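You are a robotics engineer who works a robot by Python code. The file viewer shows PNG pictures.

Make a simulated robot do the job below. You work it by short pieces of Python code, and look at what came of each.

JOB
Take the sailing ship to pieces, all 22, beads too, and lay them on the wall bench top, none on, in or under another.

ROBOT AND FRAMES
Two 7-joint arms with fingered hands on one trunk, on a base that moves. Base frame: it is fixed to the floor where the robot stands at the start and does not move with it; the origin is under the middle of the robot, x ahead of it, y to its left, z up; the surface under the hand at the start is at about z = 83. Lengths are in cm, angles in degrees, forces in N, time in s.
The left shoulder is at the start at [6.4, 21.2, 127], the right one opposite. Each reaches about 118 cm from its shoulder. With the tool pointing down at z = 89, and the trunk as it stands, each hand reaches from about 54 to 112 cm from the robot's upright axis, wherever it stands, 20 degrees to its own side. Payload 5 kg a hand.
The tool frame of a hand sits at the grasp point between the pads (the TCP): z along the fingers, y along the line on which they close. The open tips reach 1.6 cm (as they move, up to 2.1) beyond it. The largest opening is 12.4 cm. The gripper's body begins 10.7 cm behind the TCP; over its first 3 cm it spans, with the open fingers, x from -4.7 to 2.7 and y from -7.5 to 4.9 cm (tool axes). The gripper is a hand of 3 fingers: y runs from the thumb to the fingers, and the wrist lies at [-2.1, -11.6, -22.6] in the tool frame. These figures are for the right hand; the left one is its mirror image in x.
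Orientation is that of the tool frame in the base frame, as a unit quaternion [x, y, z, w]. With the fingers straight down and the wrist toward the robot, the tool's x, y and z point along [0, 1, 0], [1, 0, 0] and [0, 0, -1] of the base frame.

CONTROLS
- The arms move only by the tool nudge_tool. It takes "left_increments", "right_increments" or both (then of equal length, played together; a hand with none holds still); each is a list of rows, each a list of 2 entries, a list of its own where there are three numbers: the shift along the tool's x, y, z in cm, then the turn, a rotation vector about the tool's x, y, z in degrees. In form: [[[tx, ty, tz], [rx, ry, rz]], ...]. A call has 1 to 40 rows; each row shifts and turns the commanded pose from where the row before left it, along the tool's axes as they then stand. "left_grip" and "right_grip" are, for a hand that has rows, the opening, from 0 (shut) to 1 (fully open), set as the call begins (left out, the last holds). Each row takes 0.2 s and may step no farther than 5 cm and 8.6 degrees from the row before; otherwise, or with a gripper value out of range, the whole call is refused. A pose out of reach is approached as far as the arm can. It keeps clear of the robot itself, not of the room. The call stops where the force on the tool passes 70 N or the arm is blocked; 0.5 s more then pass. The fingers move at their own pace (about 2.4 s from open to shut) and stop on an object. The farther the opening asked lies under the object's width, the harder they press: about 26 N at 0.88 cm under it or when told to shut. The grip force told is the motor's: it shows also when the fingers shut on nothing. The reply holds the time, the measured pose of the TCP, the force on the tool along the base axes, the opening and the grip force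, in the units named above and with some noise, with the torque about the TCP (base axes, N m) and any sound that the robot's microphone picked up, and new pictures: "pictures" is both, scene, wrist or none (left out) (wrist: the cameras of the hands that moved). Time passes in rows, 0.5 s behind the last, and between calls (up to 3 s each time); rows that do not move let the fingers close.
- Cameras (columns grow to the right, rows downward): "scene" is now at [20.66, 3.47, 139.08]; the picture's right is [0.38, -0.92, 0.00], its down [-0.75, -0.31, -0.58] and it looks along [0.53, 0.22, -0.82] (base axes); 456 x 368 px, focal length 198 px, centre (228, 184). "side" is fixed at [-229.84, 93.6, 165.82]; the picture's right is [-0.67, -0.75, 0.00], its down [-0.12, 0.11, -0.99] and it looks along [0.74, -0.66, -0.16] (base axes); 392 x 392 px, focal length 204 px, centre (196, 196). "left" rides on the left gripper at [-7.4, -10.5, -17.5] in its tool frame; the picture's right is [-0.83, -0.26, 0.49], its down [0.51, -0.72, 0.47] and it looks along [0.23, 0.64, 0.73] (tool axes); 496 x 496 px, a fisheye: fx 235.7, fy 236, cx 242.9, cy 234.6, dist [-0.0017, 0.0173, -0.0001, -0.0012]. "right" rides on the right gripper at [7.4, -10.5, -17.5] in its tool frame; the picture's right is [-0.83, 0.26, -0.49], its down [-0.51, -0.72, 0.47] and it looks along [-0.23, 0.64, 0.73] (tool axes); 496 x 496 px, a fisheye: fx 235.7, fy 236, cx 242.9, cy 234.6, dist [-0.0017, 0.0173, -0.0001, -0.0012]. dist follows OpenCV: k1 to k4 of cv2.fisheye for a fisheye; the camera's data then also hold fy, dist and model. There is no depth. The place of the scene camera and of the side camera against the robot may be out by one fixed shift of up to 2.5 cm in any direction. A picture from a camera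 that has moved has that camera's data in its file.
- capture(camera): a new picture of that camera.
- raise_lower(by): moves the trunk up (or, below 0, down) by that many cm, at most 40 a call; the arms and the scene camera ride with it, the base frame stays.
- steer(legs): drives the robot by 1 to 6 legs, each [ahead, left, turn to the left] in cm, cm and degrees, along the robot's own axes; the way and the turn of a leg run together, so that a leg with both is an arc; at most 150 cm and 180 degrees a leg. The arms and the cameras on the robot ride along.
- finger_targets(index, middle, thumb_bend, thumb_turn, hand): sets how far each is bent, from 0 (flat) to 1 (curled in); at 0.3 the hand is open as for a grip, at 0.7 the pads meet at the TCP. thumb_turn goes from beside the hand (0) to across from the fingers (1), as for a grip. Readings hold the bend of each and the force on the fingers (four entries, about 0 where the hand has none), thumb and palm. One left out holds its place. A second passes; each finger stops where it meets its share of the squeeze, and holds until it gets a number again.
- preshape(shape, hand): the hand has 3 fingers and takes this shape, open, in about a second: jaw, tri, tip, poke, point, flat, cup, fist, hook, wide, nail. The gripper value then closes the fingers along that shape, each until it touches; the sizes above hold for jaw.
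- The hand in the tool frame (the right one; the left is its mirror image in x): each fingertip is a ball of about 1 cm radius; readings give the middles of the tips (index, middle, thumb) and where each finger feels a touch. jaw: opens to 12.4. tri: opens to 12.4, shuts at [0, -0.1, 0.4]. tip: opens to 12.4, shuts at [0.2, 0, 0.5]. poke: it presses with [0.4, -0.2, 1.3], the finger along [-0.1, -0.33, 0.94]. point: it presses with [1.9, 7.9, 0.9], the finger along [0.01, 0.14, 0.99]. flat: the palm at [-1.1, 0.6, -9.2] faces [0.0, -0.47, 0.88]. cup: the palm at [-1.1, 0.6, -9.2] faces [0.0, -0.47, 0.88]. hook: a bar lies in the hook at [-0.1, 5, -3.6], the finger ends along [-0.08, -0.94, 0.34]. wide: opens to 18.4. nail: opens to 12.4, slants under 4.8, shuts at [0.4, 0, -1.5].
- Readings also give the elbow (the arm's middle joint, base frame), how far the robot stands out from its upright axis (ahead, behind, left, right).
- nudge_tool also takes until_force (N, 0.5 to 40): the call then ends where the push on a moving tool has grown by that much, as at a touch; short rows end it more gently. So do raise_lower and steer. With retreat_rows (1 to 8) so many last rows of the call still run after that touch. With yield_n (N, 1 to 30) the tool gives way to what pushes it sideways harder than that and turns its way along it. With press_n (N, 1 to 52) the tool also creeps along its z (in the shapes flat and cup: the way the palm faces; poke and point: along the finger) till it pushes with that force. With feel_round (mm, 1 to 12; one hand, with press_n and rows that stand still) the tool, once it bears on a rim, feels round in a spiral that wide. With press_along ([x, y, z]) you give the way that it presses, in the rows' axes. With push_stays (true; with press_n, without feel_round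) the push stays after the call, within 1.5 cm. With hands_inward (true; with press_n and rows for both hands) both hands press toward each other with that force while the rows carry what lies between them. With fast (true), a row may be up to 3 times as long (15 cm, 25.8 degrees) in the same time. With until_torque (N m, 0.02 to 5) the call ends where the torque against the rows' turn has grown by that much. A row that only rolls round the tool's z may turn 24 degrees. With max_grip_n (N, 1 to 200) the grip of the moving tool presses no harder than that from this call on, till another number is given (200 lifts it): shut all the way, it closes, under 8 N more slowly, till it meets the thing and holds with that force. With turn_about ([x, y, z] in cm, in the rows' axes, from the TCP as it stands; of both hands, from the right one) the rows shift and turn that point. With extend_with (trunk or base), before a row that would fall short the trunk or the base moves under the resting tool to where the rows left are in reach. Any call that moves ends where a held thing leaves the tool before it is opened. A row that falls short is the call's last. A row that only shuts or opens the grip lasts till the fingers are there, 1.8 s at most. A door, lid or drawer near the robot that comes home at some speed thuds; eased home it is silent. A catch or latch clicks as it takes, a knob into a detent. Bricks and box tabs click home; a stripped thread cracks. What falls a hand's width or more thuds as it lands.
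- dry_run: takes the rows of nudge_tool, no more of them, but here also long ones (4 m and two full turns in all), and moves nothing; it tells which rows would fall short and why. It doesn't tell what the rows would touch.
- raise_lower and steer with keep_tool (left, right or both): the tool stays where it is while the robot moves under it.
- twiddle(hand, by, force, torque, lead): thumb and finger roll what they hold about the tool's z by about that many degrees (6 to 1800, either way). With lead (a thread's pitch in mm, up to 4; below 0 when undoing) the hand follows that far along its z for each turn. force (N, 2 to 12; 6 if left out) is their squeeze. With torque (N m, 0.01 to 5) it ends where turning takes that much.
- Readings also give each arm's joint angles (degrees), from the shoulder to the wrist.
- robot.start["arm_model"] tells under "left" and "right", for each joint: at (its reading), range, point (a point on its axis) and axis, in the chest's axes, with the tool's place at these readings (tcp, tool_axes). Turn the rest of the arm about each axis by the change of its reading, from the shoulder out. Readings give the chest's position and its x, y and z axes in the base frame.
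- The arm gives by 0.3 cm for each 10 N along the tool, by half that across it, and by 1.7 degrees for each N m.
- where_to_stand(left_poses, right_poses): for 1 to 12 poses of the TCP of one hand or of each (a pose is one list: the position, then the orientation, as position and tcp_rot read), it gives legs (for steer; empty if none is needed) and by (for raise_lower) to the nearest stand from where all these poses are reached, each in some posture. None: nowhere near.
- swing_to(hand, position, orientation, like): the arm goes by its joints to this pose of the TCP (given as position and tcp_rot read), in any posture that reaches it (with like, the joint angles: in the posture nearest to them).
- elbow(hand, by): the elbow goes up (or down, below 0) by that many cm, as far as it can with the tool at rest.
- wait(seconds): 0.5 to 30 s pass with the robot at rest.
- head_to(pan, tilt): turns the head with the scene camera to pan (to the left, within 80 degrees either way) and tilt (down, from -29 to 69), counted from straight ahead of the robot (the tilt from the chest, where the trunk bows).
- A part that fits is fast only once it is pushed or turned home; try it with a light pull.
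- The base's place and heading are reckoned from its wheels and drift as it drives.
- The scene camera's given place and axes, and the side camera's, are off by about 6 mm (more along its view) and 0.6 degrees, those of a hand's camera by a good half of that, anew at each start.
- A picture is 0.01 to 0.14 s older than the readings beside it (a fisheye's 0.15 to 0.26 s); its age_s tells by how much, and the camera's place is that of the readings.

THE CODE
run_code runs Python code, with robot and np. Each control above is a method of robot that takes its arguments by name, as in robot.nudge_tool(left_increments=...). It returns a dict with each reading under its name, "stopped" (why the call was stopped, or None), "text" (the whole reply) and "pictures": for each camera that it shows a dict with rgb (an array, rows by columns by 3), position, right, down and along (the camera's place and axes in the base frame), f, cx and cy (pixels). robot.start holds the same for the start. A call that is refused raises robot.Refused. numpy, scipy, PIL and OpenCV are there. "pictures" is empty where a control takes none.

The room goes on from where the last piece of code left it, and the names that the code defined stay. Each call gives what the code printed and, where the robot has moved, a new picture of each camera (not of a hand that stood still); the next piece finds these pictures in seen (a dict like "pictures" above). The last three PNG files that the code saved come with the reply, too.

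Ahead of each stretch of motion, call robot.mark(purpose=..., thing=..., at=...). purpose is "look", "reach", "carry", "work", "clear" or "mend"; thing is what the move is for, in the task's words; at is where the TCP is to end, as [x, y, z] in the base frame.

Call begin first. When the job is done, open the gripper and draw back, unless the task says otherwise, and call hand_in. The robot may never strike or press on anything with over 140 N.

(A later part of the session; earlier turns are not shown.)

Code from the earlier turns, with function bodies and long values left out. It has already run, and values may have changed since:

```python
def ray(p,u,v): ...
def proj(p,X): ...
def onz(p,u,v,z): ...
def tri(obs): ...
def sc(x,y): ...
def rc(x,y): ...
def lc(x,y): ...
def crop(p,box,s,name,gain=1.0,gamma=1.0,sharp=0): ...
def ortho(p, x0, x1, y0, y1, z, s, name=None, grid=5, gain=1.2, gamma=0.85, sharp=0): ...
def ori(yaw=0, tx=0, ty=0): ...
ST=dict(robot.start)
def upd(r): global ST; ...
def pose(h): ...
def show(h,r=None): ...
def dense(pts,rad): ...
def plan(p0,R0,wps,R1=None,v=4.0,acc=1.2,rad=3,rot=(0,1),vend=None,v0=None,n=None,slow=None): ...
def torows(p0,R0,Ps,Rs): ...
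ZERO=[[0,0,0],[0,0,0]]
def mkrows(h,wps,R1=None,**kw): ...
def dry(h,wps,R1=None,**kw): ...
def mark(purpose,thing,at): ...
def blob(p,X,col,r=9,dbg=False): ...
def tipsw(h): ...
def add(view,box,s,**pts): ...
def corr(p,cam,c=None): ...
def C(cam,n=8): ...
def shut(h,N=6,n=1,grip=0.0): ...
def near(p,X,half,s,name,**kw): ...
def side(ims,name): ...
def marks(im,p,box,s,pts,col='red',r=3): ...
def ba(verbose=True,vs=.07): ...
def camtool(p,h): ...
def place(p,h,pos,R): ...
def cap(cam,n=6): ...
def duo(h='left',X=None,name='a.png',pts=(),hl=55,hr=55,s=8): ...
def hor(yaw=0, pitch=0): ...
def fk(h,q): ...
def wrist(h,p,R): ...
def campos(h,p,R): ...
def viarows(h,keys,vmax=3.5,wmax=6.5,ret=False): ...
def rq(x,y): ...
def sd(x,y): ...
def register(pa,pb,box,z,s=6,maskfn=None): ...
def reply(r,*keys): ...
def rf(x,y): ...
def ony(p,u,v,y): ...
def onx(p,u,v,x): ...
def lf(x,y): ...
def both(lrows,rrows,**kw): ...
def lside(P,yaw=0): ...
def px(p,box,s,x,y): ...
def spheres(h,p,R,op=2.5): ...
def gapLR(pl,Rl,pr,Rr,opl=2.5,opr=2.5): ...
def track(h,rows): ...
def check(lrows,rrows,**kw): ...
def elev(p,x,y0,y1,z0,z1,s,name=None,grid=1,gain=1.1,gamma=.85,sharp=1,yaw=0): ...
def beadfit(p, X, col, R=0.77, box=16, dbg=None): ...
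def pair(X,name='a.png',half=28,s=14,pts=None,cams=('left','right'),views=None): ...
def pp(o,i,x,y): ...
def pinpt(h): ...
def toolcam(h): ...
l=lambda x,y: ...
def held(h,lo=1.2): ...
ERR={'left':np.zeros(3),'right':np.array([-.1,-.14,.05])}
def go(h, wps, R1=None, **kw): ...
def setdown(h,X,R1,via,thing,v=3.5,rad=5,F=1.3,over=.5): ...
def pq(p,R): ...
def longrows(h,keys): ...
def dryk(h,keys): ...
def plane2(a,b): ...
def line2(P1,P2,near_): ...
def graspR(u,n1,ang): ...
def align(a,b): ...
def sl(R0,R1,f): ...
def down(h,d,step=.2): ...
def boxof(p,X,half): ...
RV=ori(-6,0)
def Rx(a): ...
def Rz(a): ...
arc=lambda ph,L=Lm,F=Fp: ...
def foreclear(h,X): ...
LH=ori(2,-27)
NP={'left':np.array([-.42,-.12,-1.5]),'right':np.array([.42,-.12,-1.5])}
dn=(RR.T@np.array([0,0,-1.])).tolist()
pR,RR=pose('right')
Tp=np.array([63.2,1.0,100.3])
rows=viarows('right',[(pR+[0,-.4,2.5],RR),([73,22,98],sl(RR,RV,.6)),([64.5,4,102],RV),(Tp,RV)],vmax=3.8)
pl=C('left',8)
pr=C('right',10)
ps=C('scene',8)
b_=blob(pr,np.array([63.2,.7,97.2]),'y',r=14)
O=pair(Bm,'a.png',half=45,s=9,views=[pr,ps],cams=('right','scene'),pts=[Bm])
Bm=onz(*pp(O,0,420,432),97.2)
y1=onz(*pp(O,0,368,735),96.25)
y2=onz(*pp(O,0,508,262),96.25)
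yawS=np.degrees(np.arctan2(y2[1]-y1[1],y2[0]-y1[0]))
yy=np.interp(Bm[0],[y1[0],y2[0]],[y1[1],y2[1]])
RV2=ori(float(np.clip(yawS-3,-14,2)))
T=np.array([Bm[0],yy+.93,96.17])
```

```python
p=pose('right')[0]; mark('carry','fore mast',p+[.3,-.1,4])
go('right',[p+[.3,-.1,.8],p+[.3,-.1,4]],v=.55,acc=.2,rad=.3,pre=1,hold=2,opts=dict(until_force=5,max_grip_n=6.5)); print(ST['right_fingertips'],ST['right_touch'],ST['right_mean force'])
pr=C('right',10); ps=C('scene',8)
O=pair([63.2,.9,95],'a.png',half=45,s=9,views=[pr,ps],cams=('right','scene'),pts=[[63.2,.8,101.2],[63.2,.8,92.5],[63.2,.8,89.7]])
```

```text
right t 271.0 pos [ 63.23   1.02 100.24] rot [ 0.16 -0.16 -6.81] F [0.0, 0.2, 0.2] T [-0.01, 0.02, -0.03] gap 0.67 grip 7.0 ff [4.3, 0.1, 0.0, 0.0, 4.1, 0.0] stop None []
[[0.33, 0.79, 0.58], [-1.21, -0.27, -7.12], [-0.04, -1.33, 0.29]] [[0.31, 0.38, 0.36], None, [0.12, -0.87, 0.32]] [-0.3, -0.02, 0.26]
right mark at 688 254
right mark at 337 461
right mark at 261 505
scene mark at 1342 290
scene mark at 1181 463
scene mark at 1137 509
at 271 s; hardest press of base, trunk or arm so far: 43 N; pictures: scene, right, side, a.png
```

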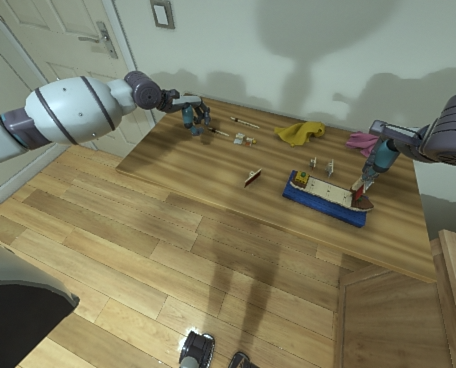

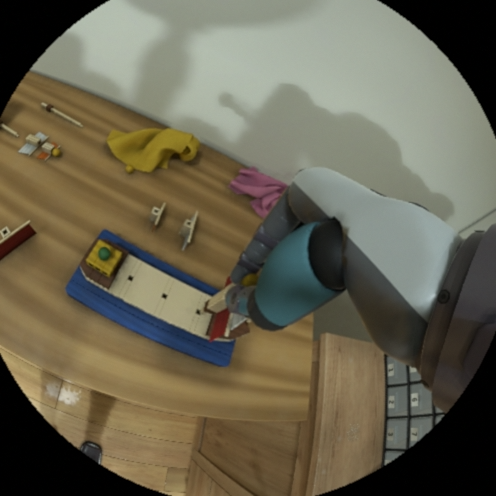

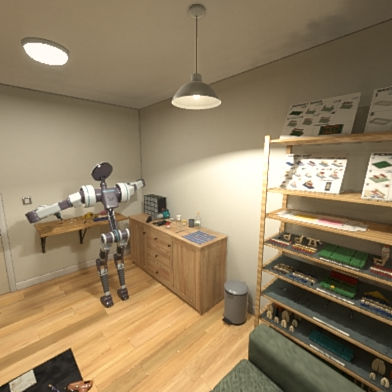

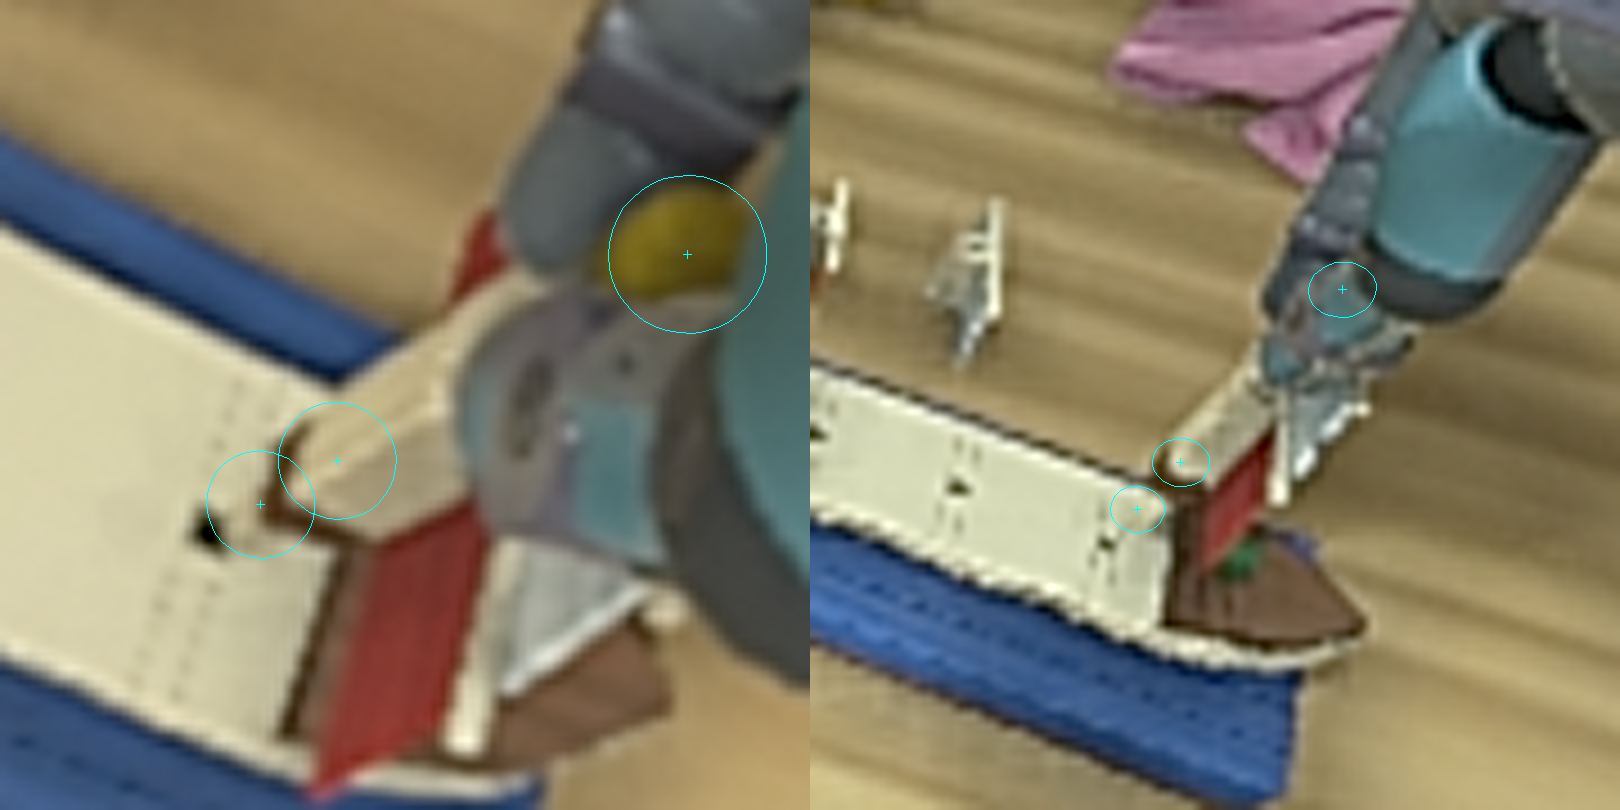

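```python
RH=Rx(46)@ori(-8); pR,RR=pose('right'); pL,RL=pose('left')
Lm=10.75; Fp=np.array([69.5,52.5,83.35]); arc=lambda ph: Fp+Lm*np.array([0,-np.sin(np.radians(ph)),np.cos(np.radians(ph))])
rrows,Ps,Rs=viarows('right',[([65,12,104],sl(RR,RH,.1)),([68.5,36,99],sl(RR,RH,.8)),(arc(46)+[0,0,.8],RH)],vmax=3.3,ret=True)
P2=np.array([arc(46)+[0,0,.1]]+[arc(a) for a in (50.5,55.5,60.5,65.5,70,74.5,78,80.5,82)])
rrows+=torows(Ps[-1],Rs[-1],P2,np.array([RH]*len(P2)))
lrows=[ZERO]*4+viarows('left',[([69.7,58,89],LH)],vmax=1.5)
print(len(rrows),len(lrows),P2[-1]); ok,g=check(lrows,rrows,opl=2.2,opr=1.3)
if ok and g>2:
    mark('carry','fore mast',P2[-1])
    r=both(lrows,rrows+[ZERO]*2); print(ST['right_fingertips'],ST['right_touch'],foreclear('right',[64.2,15,91.6]))
    pl=C('left',8); pr=C('right',8)
    O=pair([69.5,47,83.8],'a.png',half=80,s=5,views=[pl,pr],pts=[Fp])
```

```text
28 11 [69.5  41.85 84.85]
gaps [40. 38. 37. 34. 32. 31. 30. 29. 29. 28. 26. 23. 21. 18. 15. 13. 11. 11. 11. 11. 12. 12. 13. 13. 13. 14. 14. 14.]
every row is in reach
left t 278.3 pos [69.74 58.02 89.15] rot [-27.5   -0.49   2.21] F [-0.5, -0.5, -0.5] T [0.04, -0.01, 0.04] gap 2.47 grip 0.1 ff [0.0, 0.0, 0.1, 0.0, 0.0, 0.0] stop None []
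right t 278.3 pos [69.46 41.69 84.76] rot [46.    3.17 -7.33] F [0.0, -0.7, 3.0] T [0.01, 0.01, 0.02] gap 0.14 grip 6.6 ff [6.9, 0.1, 0.1, 0.0, 6.9, 0.0] stop None []
[[0.34, 0.85, 0.51], [-1.21, -0.27, -7.12], [-0.01, -1.37, 0.44]] [[0.2, 0.51, 0.6], None, [-0.13, -1.02, 0.59]] 6.903543675954297
left mark at 189 476
right mark at 1005 402
at 278 s; hardest press of base, trunk or arm so far: 43 N; pictures: scene, right, left, side, a.png
```

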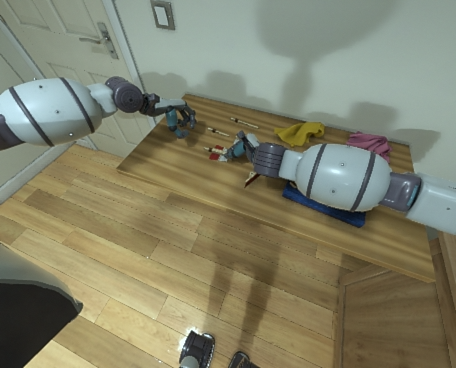

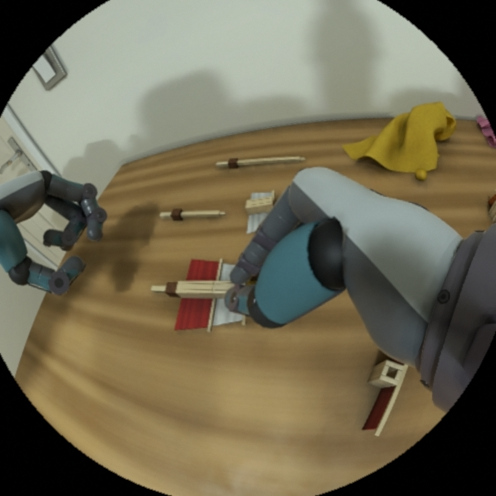

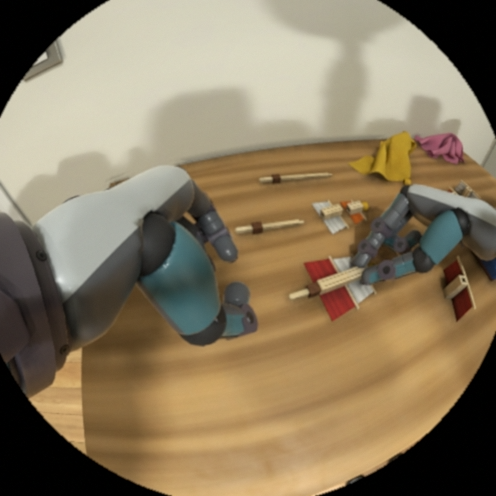

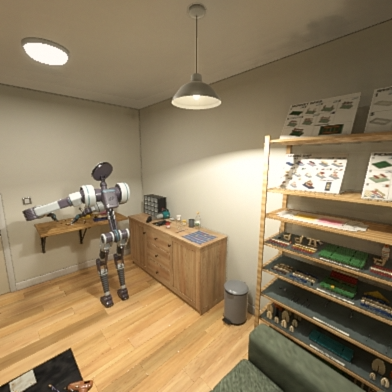

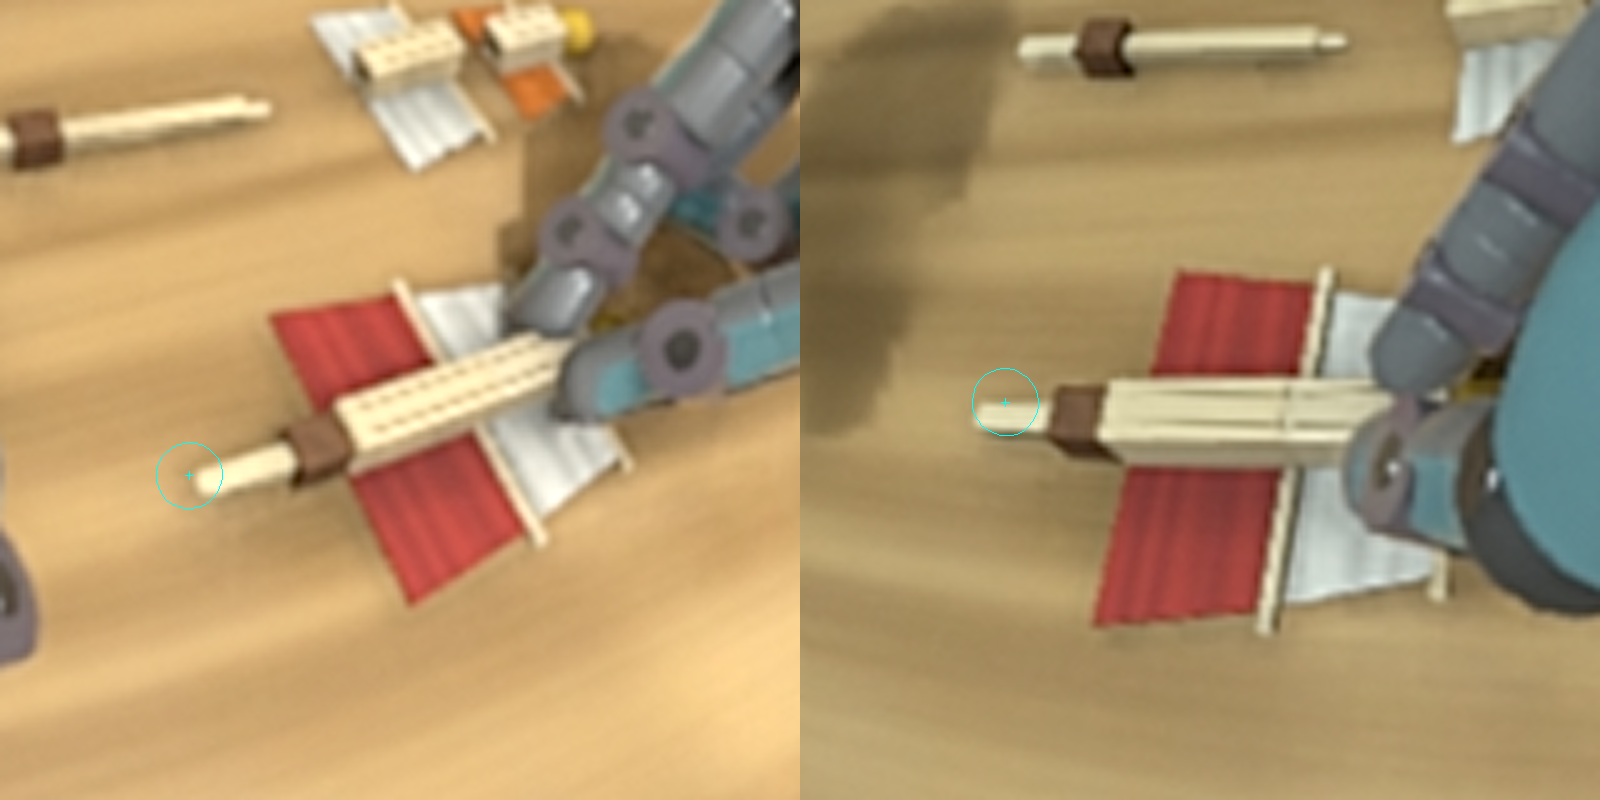

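```python
Ft=tri([pp(O,0,202,483),pp(O,1,982,416)]); Cl=tri([pp(O,0,319,448),pp(O,1,1080,421)]); c1=tri([pp(O,0,413,604),pp(O,1,1094,627)]); c2=tri([pp(O,0,270,316),pp(O,1,1181,272)]); yd=tri([pp(O,0,541,541),pp(O,1,1266,630)])
print(Ft,Cl,c1,c2,yd,sep='\n')
pR,RR=pose('right'); dn=(RR.T@np.array([0,0,-1.])).tolist(); mark('work','fore mast top sail',pR)
r=upd(robot.nudge_tool(right_increments=[ZERO]*3,press_n=13,press_along=dn,push_stays=True)); show('right'); print(ST['right_touch'])
G=np.array([Cl[0][0]+.05,Cl[0][1]+.25,84.25]); T=G-LH@NP['left']; mark('reach','fore mast',T); ERR['left']=np.zeros(3)
rows=viarows('left',[(T+[0,1.6,2.6],LH),(T,LH)],vmax=2); ok,g=check(rows,[],opl=2.2,opr=1.3)
if ok:
    r=upd(robot.nudge_tool(left_increments=rows)); show('left'); print(tipsw('left'))
    r=upd(robot.nudge_tool(left_increments=[ZERO]*4,left_grip=0.0,press_n=4,max_grip_n=14)); show('left'); print(tipsw('left'),ST['left_touch']); show('right')
    pl=C('left',8); pr=C('right',8)
    O=pair(G-[0,1,.5],'a.png',half=50,s=8,views=[pl,pr],pts=[Cl[0]])
```

```text
(array([68.88, 52.47, 84.01]), array([0.07, 0.07]))
(array([68.86, 49.62, 84.2 ]), array([0.06, 0.06]))
(array([64.83, 48.58, 83.19]), array([0.11, 0.11]))
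(array([73.23, 48.97, 83.15]), array([0.04, 0.04]))
(array([65.23, 44.87, 83.15]), array([0.08, 0.08]))
right t 279.0 pos [69.47 41.66 84.71] rot [46.26  3.08 -7.25] F [1.5, -1.1, 13.3] T [0.08, 0.06, 0.0] gap 0.14 grip 6.4 ff [12.8, 0.0, 0.2, 0.0, 11.4, 0.1] stop None []
[[-0.02, 0.62, 0.93], None, [-0.33, -1.31, 0.93]]
gaps [14. 13. 12. 10.  8.  7.  6.  6.  6.]
every row is in reach
left t 281.8 pos [68.96 49.68 82.56] rot [-26.81  -0.16   1.63] F [0.5, -0.3, -0.4] T [-0.02, -0.06, 0.04] gap 2.47 grip 0.0 ff [0.0, 0.0, 0.0, 0.1, 0.1, 0.1] stop None []
[[71.25 49.89 84.09]
 [68.6  53.39 87.12]
 [66.66 50.02 84.14]]
left t 284.2 pos [69.03 49.69 82.6 ] rot [-26.81  -0.33   1.8 ] F [0.4, 2.5, 3.5] T [0.02, 0.01, 0.06] gap 0.63 grip 14.0 ff [12.6, 0.1, 0.1, 0.0, 14.3, 0.0] stop None []
[[70.18 49.72 84.11]
 [68.6  54.05 88.36]
 [67.47 50.07 84.2 ]] [[-0.64, 0.41, -1.3], None, [-0.16, -0.9, -1.5]]
right t 284.2 pos [69.46 41.65 84.71] rot [46.27  2.92 -7.09] F [1.1, -0.4, 11.3] T [0.07, 0.06, -0.05] gap 0.14 grip 6.5 ff [12.0, 0.0, 0.0, 0.0, 11.9, 0.0] stop None []
left mark at 338 407
right mark at 1142 395
at 284 s; hardest press of base, trunk or arm so far: 43 N; pictures: scene, left, side, a.png
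```

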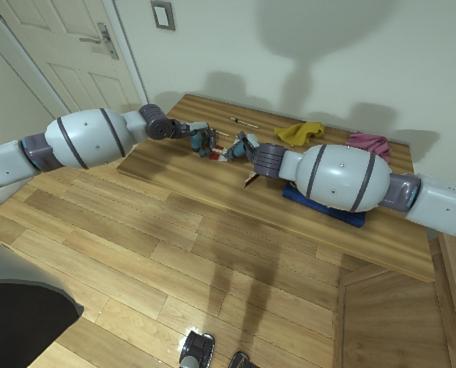

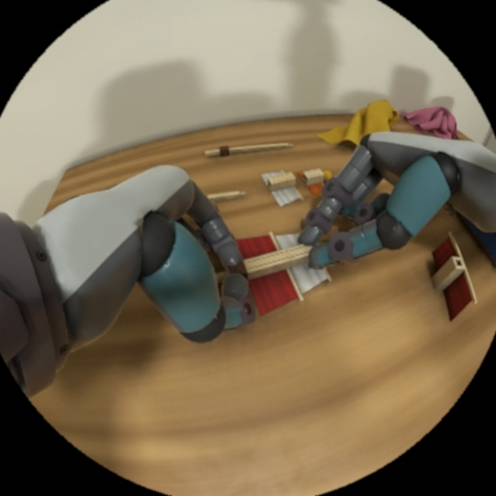

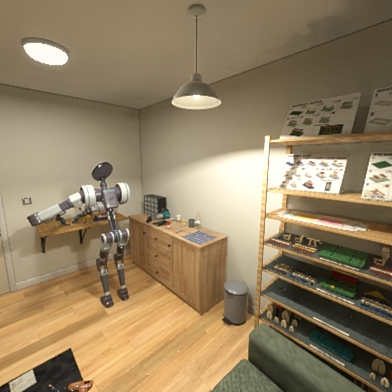

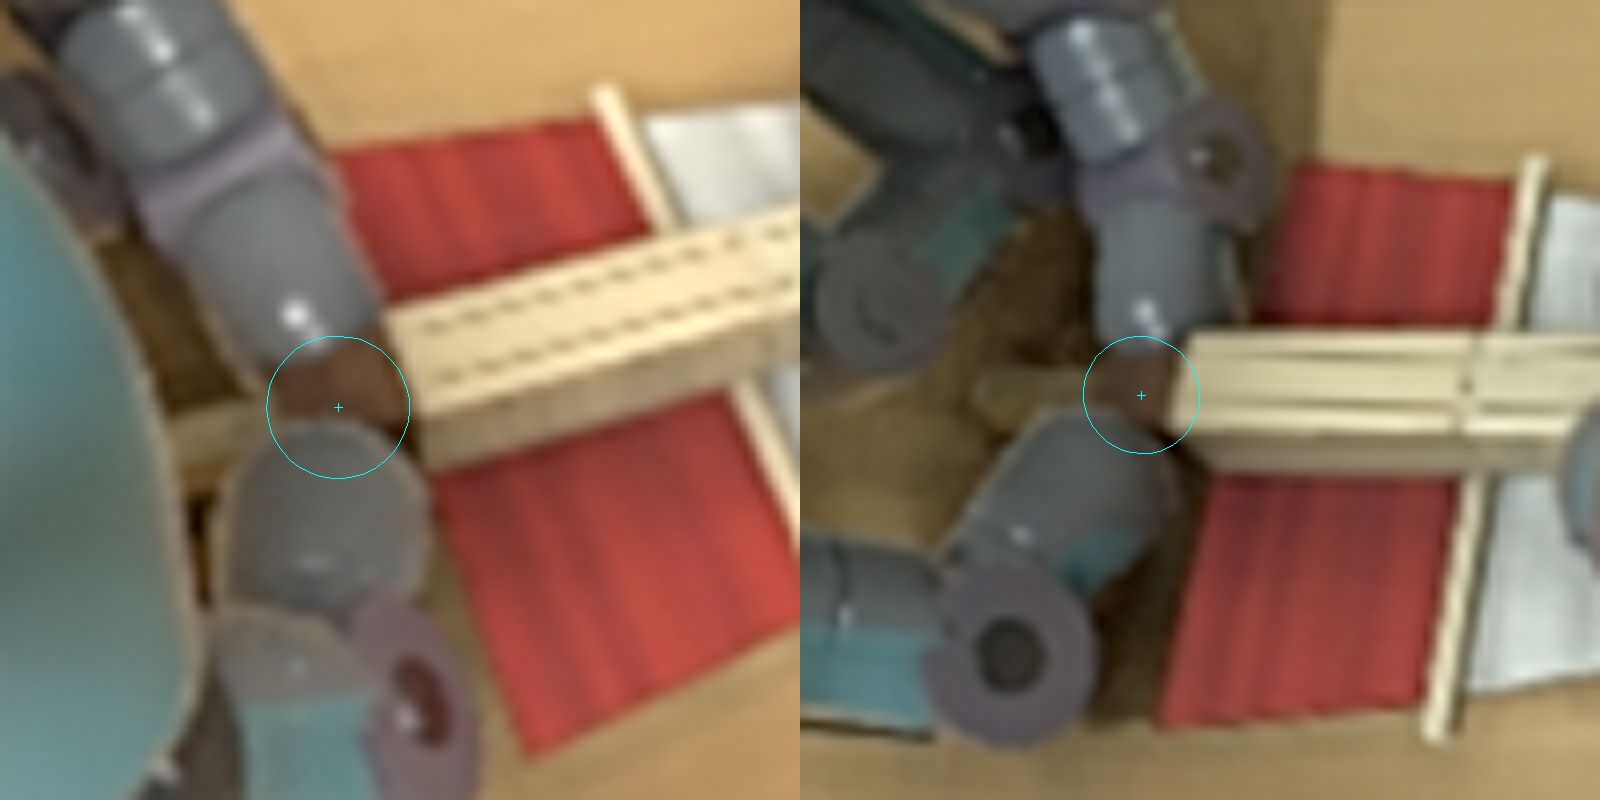

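```python
dv=np.array([-.048,1,0.]); pL,RL=pose('left'); mark('work','fore mast',pL+1.5*dv)
r=upd(robot.nudge_tool(left_increments=[[(RL.T@(dv*.17+[0,0,.01])).tolist(),[0,0,0]]]*9+[ZERO]*2,until_force=18)); show('left'); show('right'); print(ST['left_mean force'],ST['right_mean force'],tipsw('left'))
pl=C('left',8); pr=C('right',8)
O=pair([69,45.5,84],'a.png',half=80,s=5,views=[pl,pr],pts=[[69.35,40.3,83.8]])
```

```text
left t 286.6 pos [69.14 50.94 82.39] rot [-26.58  -0.41   1.8 ] F [-0.8, -1.5, 2.9] T [0.05, 0.03, 0.06] gap 0.55 grip 14.5 ff [12.2, 0.0, 0.0, 0.0, 14.7, 0.0] stop None ['heard: pop']
right t 286.6 pos [69.47 41.87 84.51] rot [46.34  3.   -7.25] F [-0.3, 1.9, 14.0] T [0.14, 0.06, -0.02] gap 0.14 grip 6.5 ff [13.0, 0.0, 0.1, 0.0, 14.0, 0.0] stop None ['heard: pop']
[0.69, -2.43, 2.79] [0.32, 2.28, 14.01] [[70.28 51.05 83.92]
 [68.7  55.27 88.17]
 [67.58 51.31 83.99]]
left mark at 641 333
right mark at 1471 401
at 287 s; hardest press of base, trunk or arm so far: 43 N; pictures: scene, left, side, a.png
```

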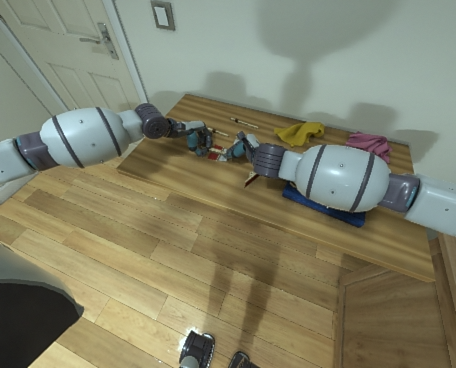

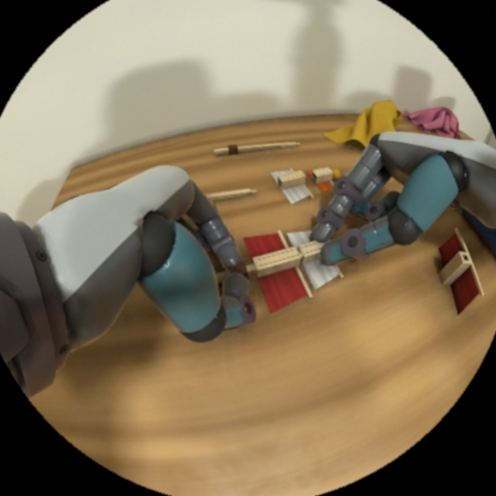

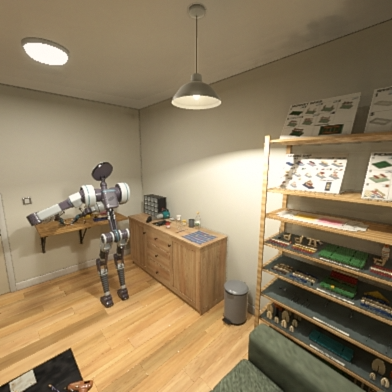

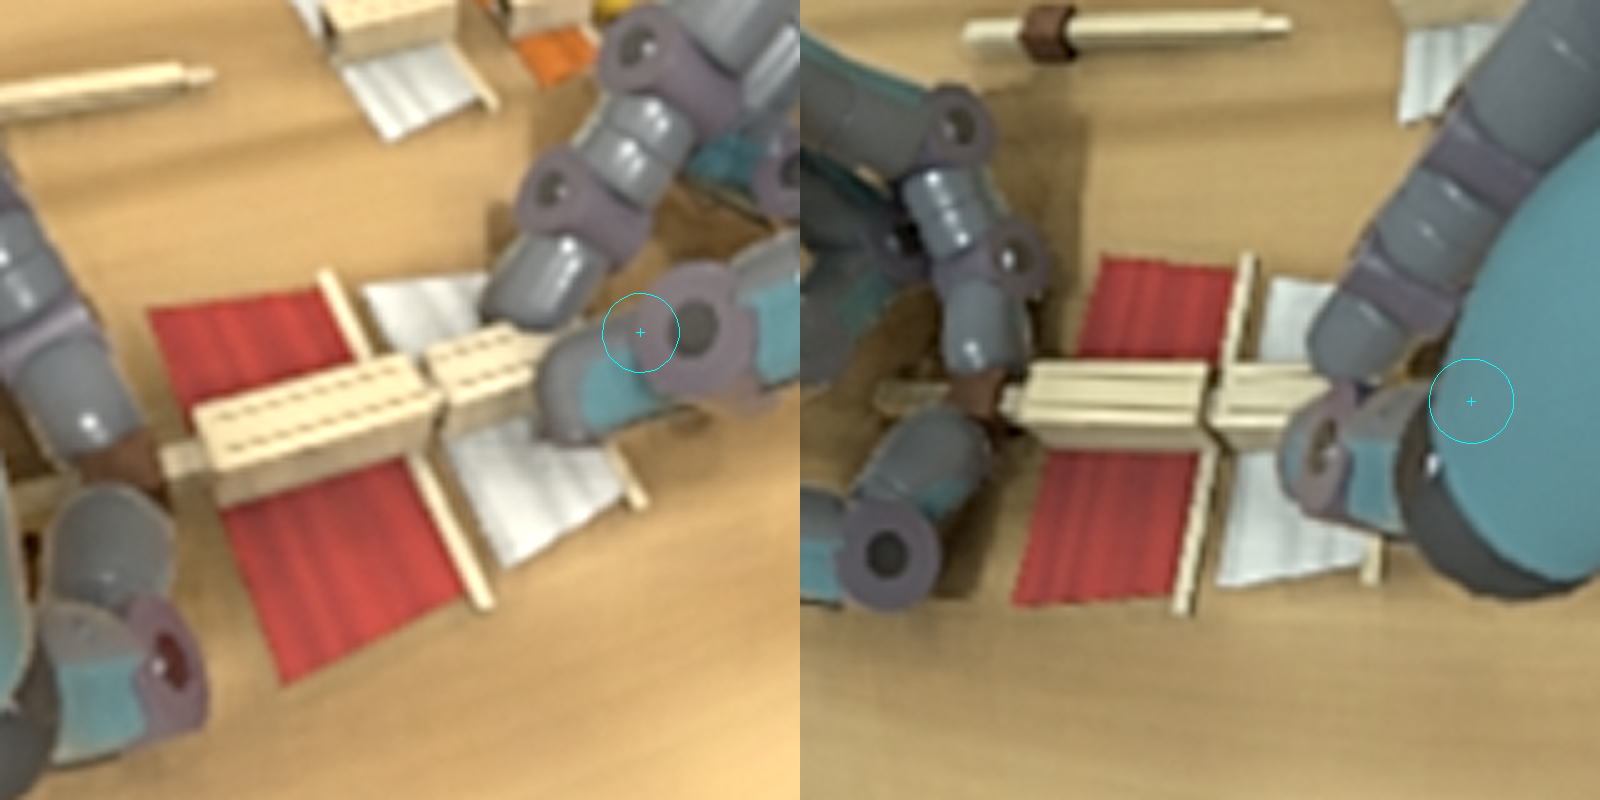

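```python
pL,RL=pose('left'); T=pL+10.5*dv+[0,0,.08]; mark('carry','fore mast',T); ERR['left']=np.zeros(3)
go('left',[pL+dv+[0,0,.08],T],v=1.2,acc=.3,rad=.5,hold=2,opts=dict(until_force=9)); show('right')
pl=C('left',8); pr=C('right',8); ps=C('scene',8)
O=pair([69,50,84],'a.png',half=100,s=4,views=[pl,pr],pts=[[69.35,40.3,83.8]])
near(ps,np.array([69,46,84]),35,12,'b.png',gain=1.2,gamma=.85,sharp=1)
```

```text
left t 291.6 pos [68.55 61.7  82.43] rot [-26.58  -0.41   1.8 ] F [1.1, -0.6, 0.1] T [0.04, -0.02, -0.01] gap 0.6 grip 6.0 ff [6.3, 0.0, 0.0, 0.1, 7.1, 0.1] stop None []
right t 291.6 pos [69.47 41.87 84.5 ] rot [46.27  3.08 -7.09] F [0.1, 2.7, 11.8] T [0.08, 0.11, -0.01] gap 0.03 grip 6.6 ff [11.0, 0.0, 0.1, 0.0, 14.0, 0.0] stop None []
left mark at 649 329
right mark at 1569 409
b.png box (183, 116) s 12
at 292 s; hardest press of base, trunk or arm so far: 43 N; pictures: scene, left, side, a.png, b.png
```

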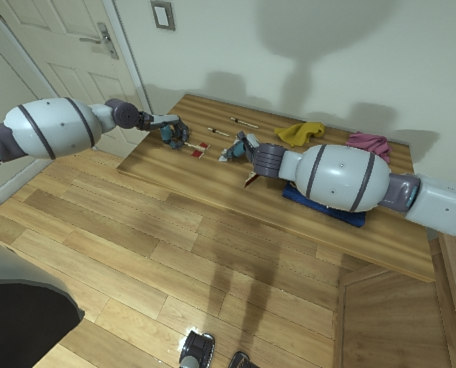

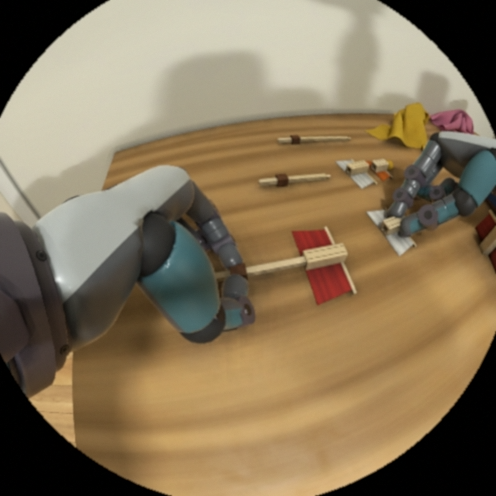

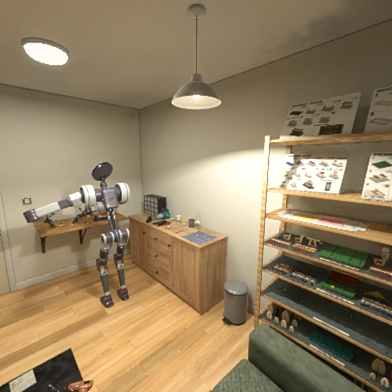

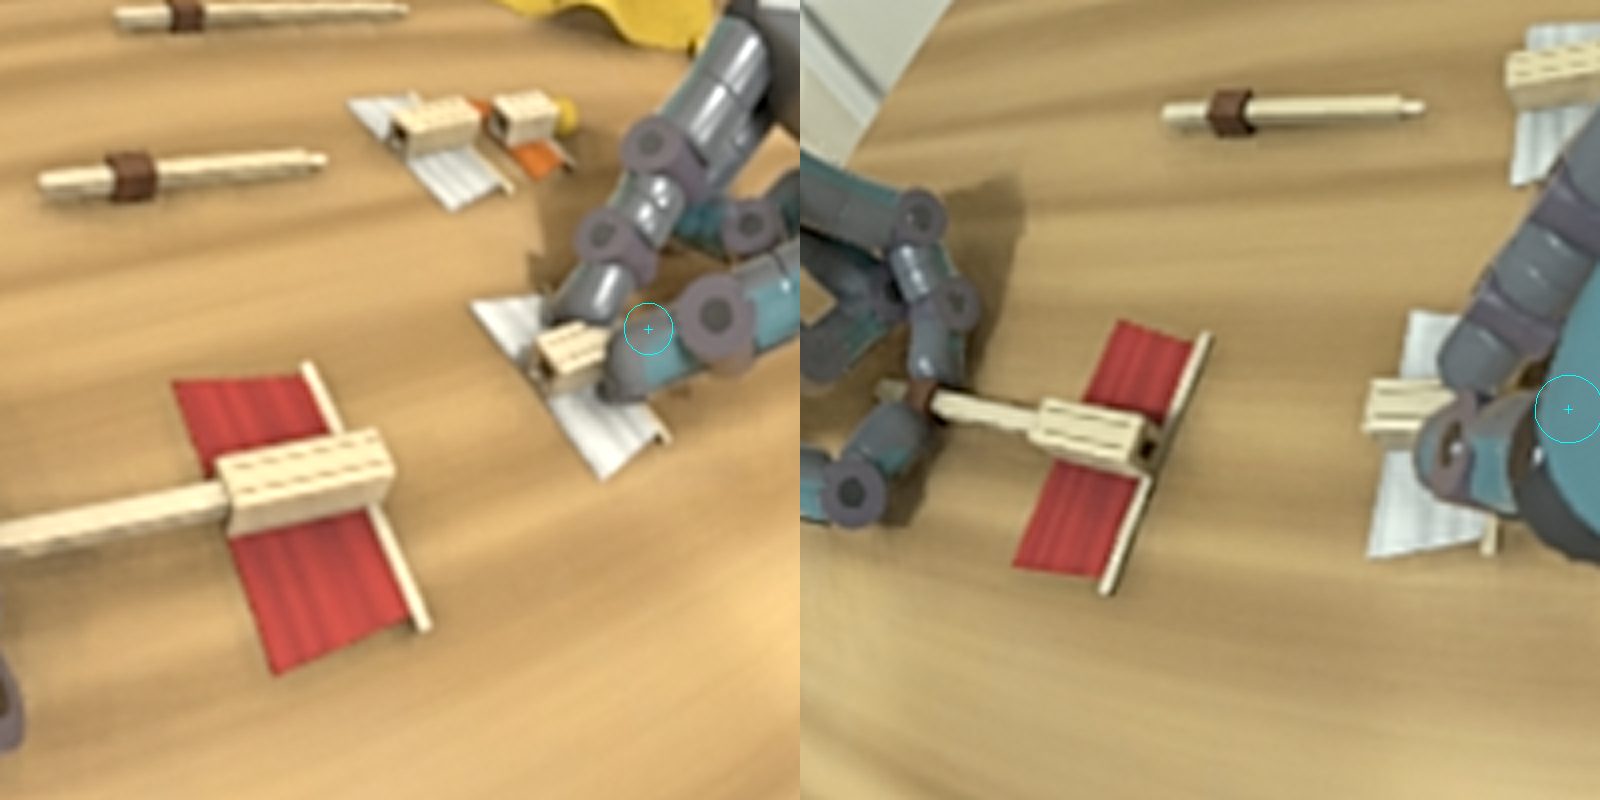

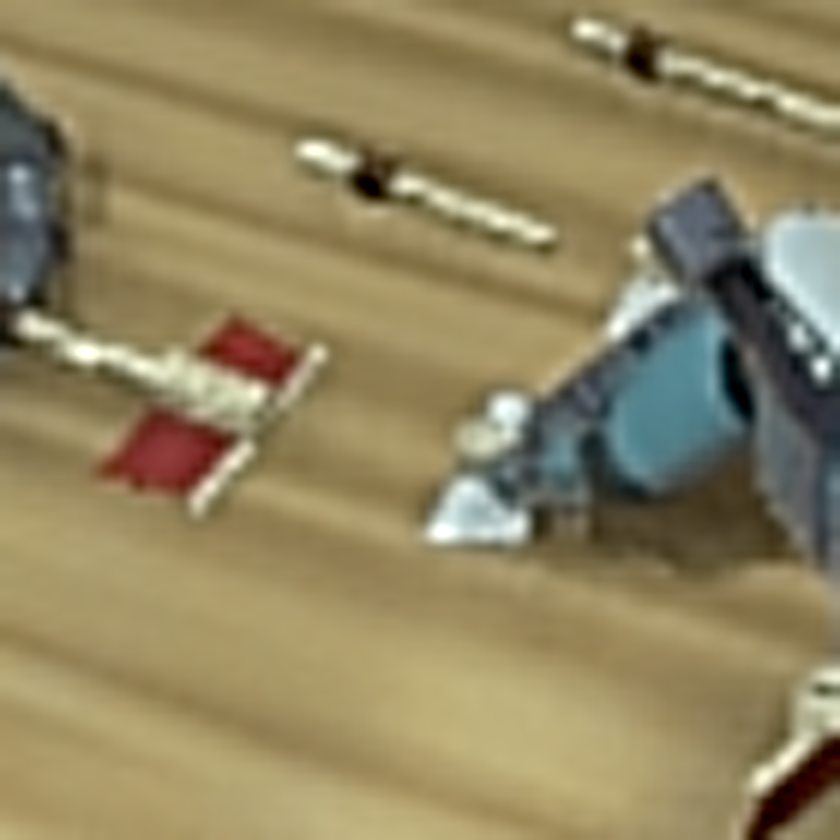

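```python
k1=tri([pp(O,0,277,673),pp(O,1,1013,566)])[0]; k2=tri([pp(O,0,173,381),pp(O,1,1120,320)])[0]; k3=tri([pp(O,0,425,625),pp(O,1,1105,592)])[0]; k4=tri([pp(O,0,307,366),pp(O,1,1207,335)])[0]
print(k1,k2,k3,k4); mb=(k1+k2)/2; mt=(k3+k4)/2; yw=np.degrees(np.arctan2(*(k2+k4-k1-k3)[1::-1])); dv=np.array([-np.sin(np.radians(yw)),np.cos(np.radians(yw)),0]); print(mb,mt,yw,dv)
pR,RR=pose('right'); mark('carry','fore mast top sail',pR+[0,1.5,.4]); ERR['right']=np.zeros(3)
go('right',[pR+[0,.1,.45],pR+[0,1.6,.42]],v=.6,rad=.3)
RP2=Rz(yw)@Rx(31)@ori(0,0,2.5); Gm=mt+1.3*dv; Gm[2]=84.75; T=Gm-RP2@np.array([.15,0,.4]); print(T)
pR,RR=pose('right'); rows=[ZERO]*2+viarows('right',[(pR+[0,-.3,1.6],RR),((pR+T)/2+[0,0,2.4],sl(RR,RP2,.6)),(T+[0,-.2,1.2],RP2),(T,RP2)],vmax=2)
ok,g=check([],rows,opl=1.3,opr=2)
if ok:
    mark('reach','fore mast lower sail',T)
    r=upd(robot.nudge_tool(right_increments=rows+[ZERO],right_grip=.19)); show('right')
    pl=C('left',8); pr=C('right',8); ps=C('scene',8)
    O=pair([68,50,84],'a.png',half=100,s=4,views=[pl,pr],pts=[[69.35,40.3,83.8]])
    near(ps,np.array([69,46,84]),35,12,'b.png',gain=1.2,gamma=.85,sharp=1)
```

```text
[63.84 55.72 83.04] [72.14 55.03 83.05] [63.73 52.03 83.11] [71.61 51.36 83.12]
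[67.99 55.37 83.04] [67.67 51.69 83.12] -4.775530002382572 [0.08 1.   0.  ]
right t 292.8 pos [69.49 43.25 84.79] rot [45.97  3.16 -7.41] F [-0.7, -2.7, 7.4] T [0.05, 0.08, 0.03] gap 0.01 grip 6.4 ff [6.5, 0.0, 0.0, 0.0, 13.3, 0.0] stop None []
[67.77 52.65 85.02]
gaps [16. 16. 16. 16. 16. 14. 12. 11.  9.  7.  6.  6.]
every row is in reach
right t 298.2 pos [67.81 52.86 84.83] rot [30.85  0.98 -3.94] F [0.1, 0.0, 3.8] T [0.0, 0.03, 0.01] gap 2.61 grip 2.6 ff [1.5, 0.0, 0.1, 0.0, 3.0, 0.1] stop None []
left mark at 628 298
right mark at 1583 410
b.png box (183, 116) s 12
at 298 s; hardest press of base, trunk or arm so far: 43 N; pictures: scene, right, side, a.png, b.png
```

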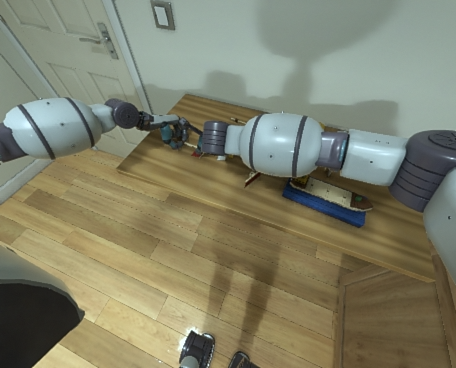

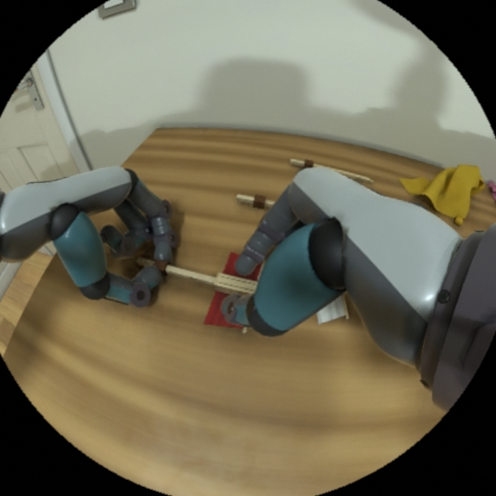

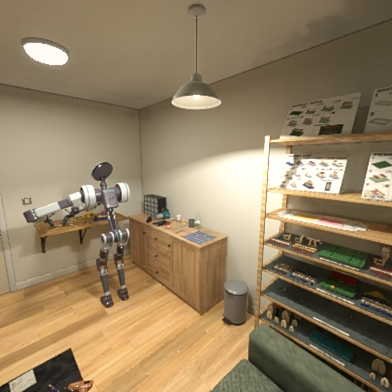

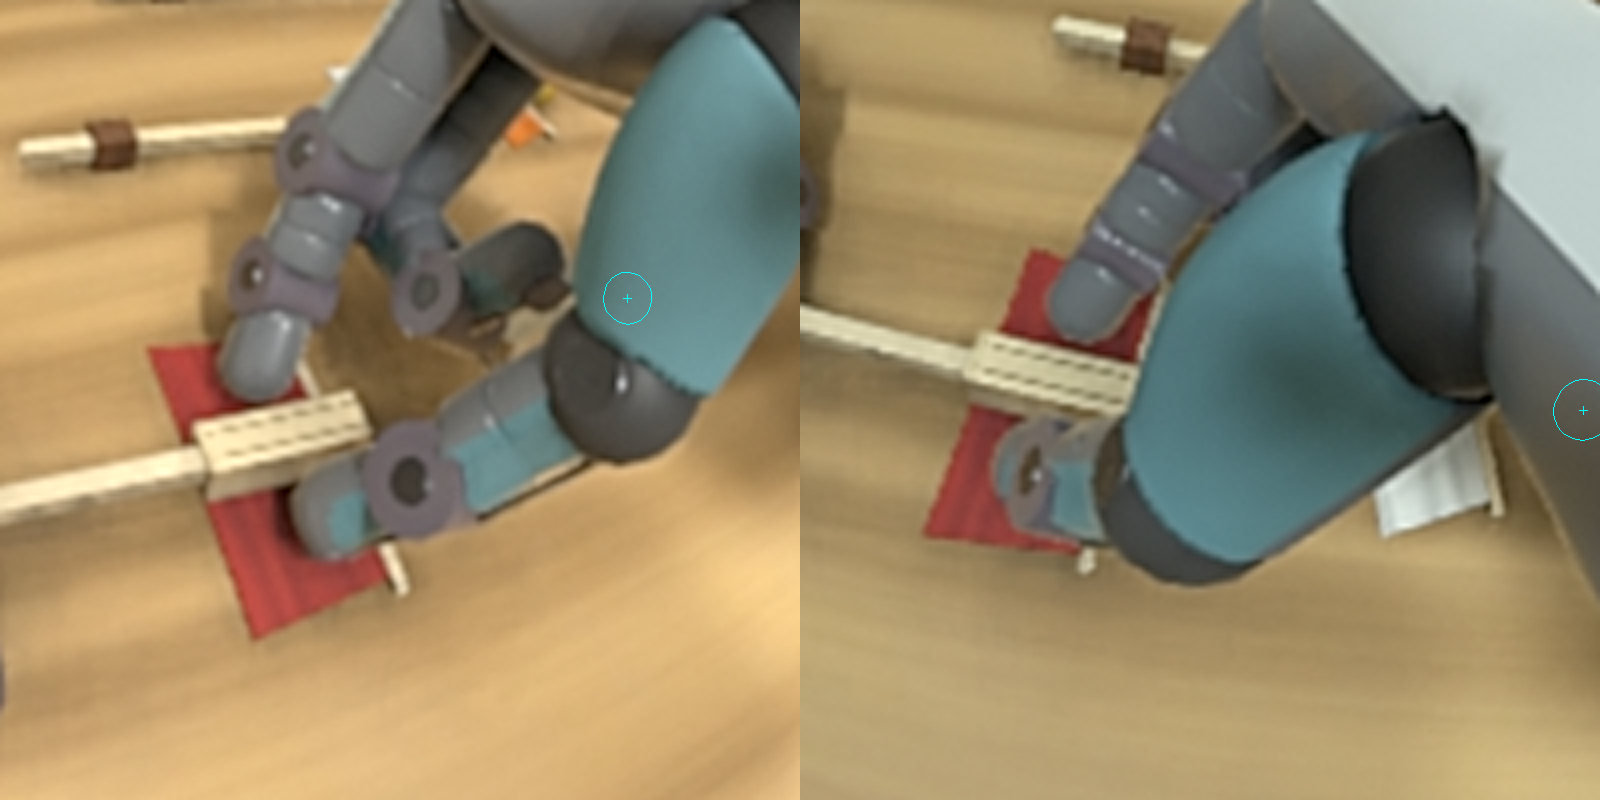

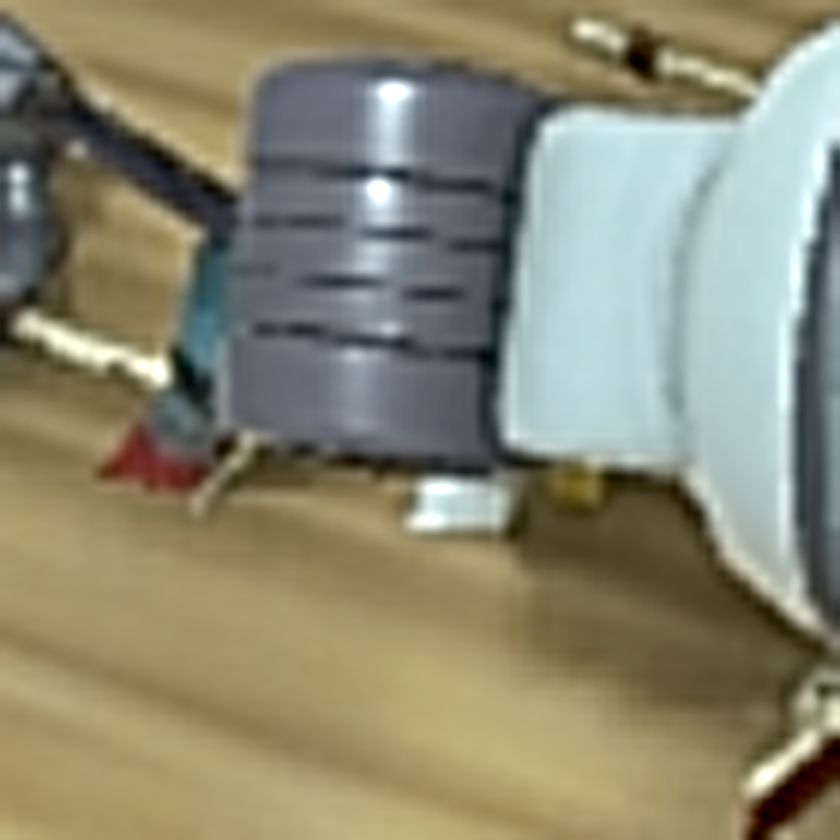

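```python
pL,RL=pose('left'); dv=np.array([.09,1,0]); mark('carry','fore mast',pL+4.4*dv); ERR['left']=np.zeros(3)
go('left',[pL+4.4*dv],v=1.1,acc=.4,opts=dict(until_force=6)); show('right')
pl=C('left',8)
O=pair([68,57,84],'a.png',half=70,s=5,views=[pl,C('right',8)],pts=[[68,55.4,83.8]])
```

```text
left t 300.6 pos [69.05 66.1  82.59] rot [-26.66  -0.49   1.64] F [0.0, -0.8, -1.0] T [-0.01, 0.02, -0.02] gap 0.63 grip 6.3 ff [6.1, 0.0, 0.0, 0.0, 6.0, 0.0] stop None []
right t 300.6 pos [67.75 52.94 84.7 ] rot [30.83  0.98 -4.02] F [-0.6, -0.9, 4.9] T [0.03, -0.02, -0.04] gap 2.32 grip 1.1 ff [3.1, 0.0, 0.0, 0.0, 1.6, 0.1] stop None []
left mark at 425 342
right mark at 1136 374
at 301 s; hardest press of base, trunk or arm so far: 43 N; pictures: scene, right, left, side, a.png
```

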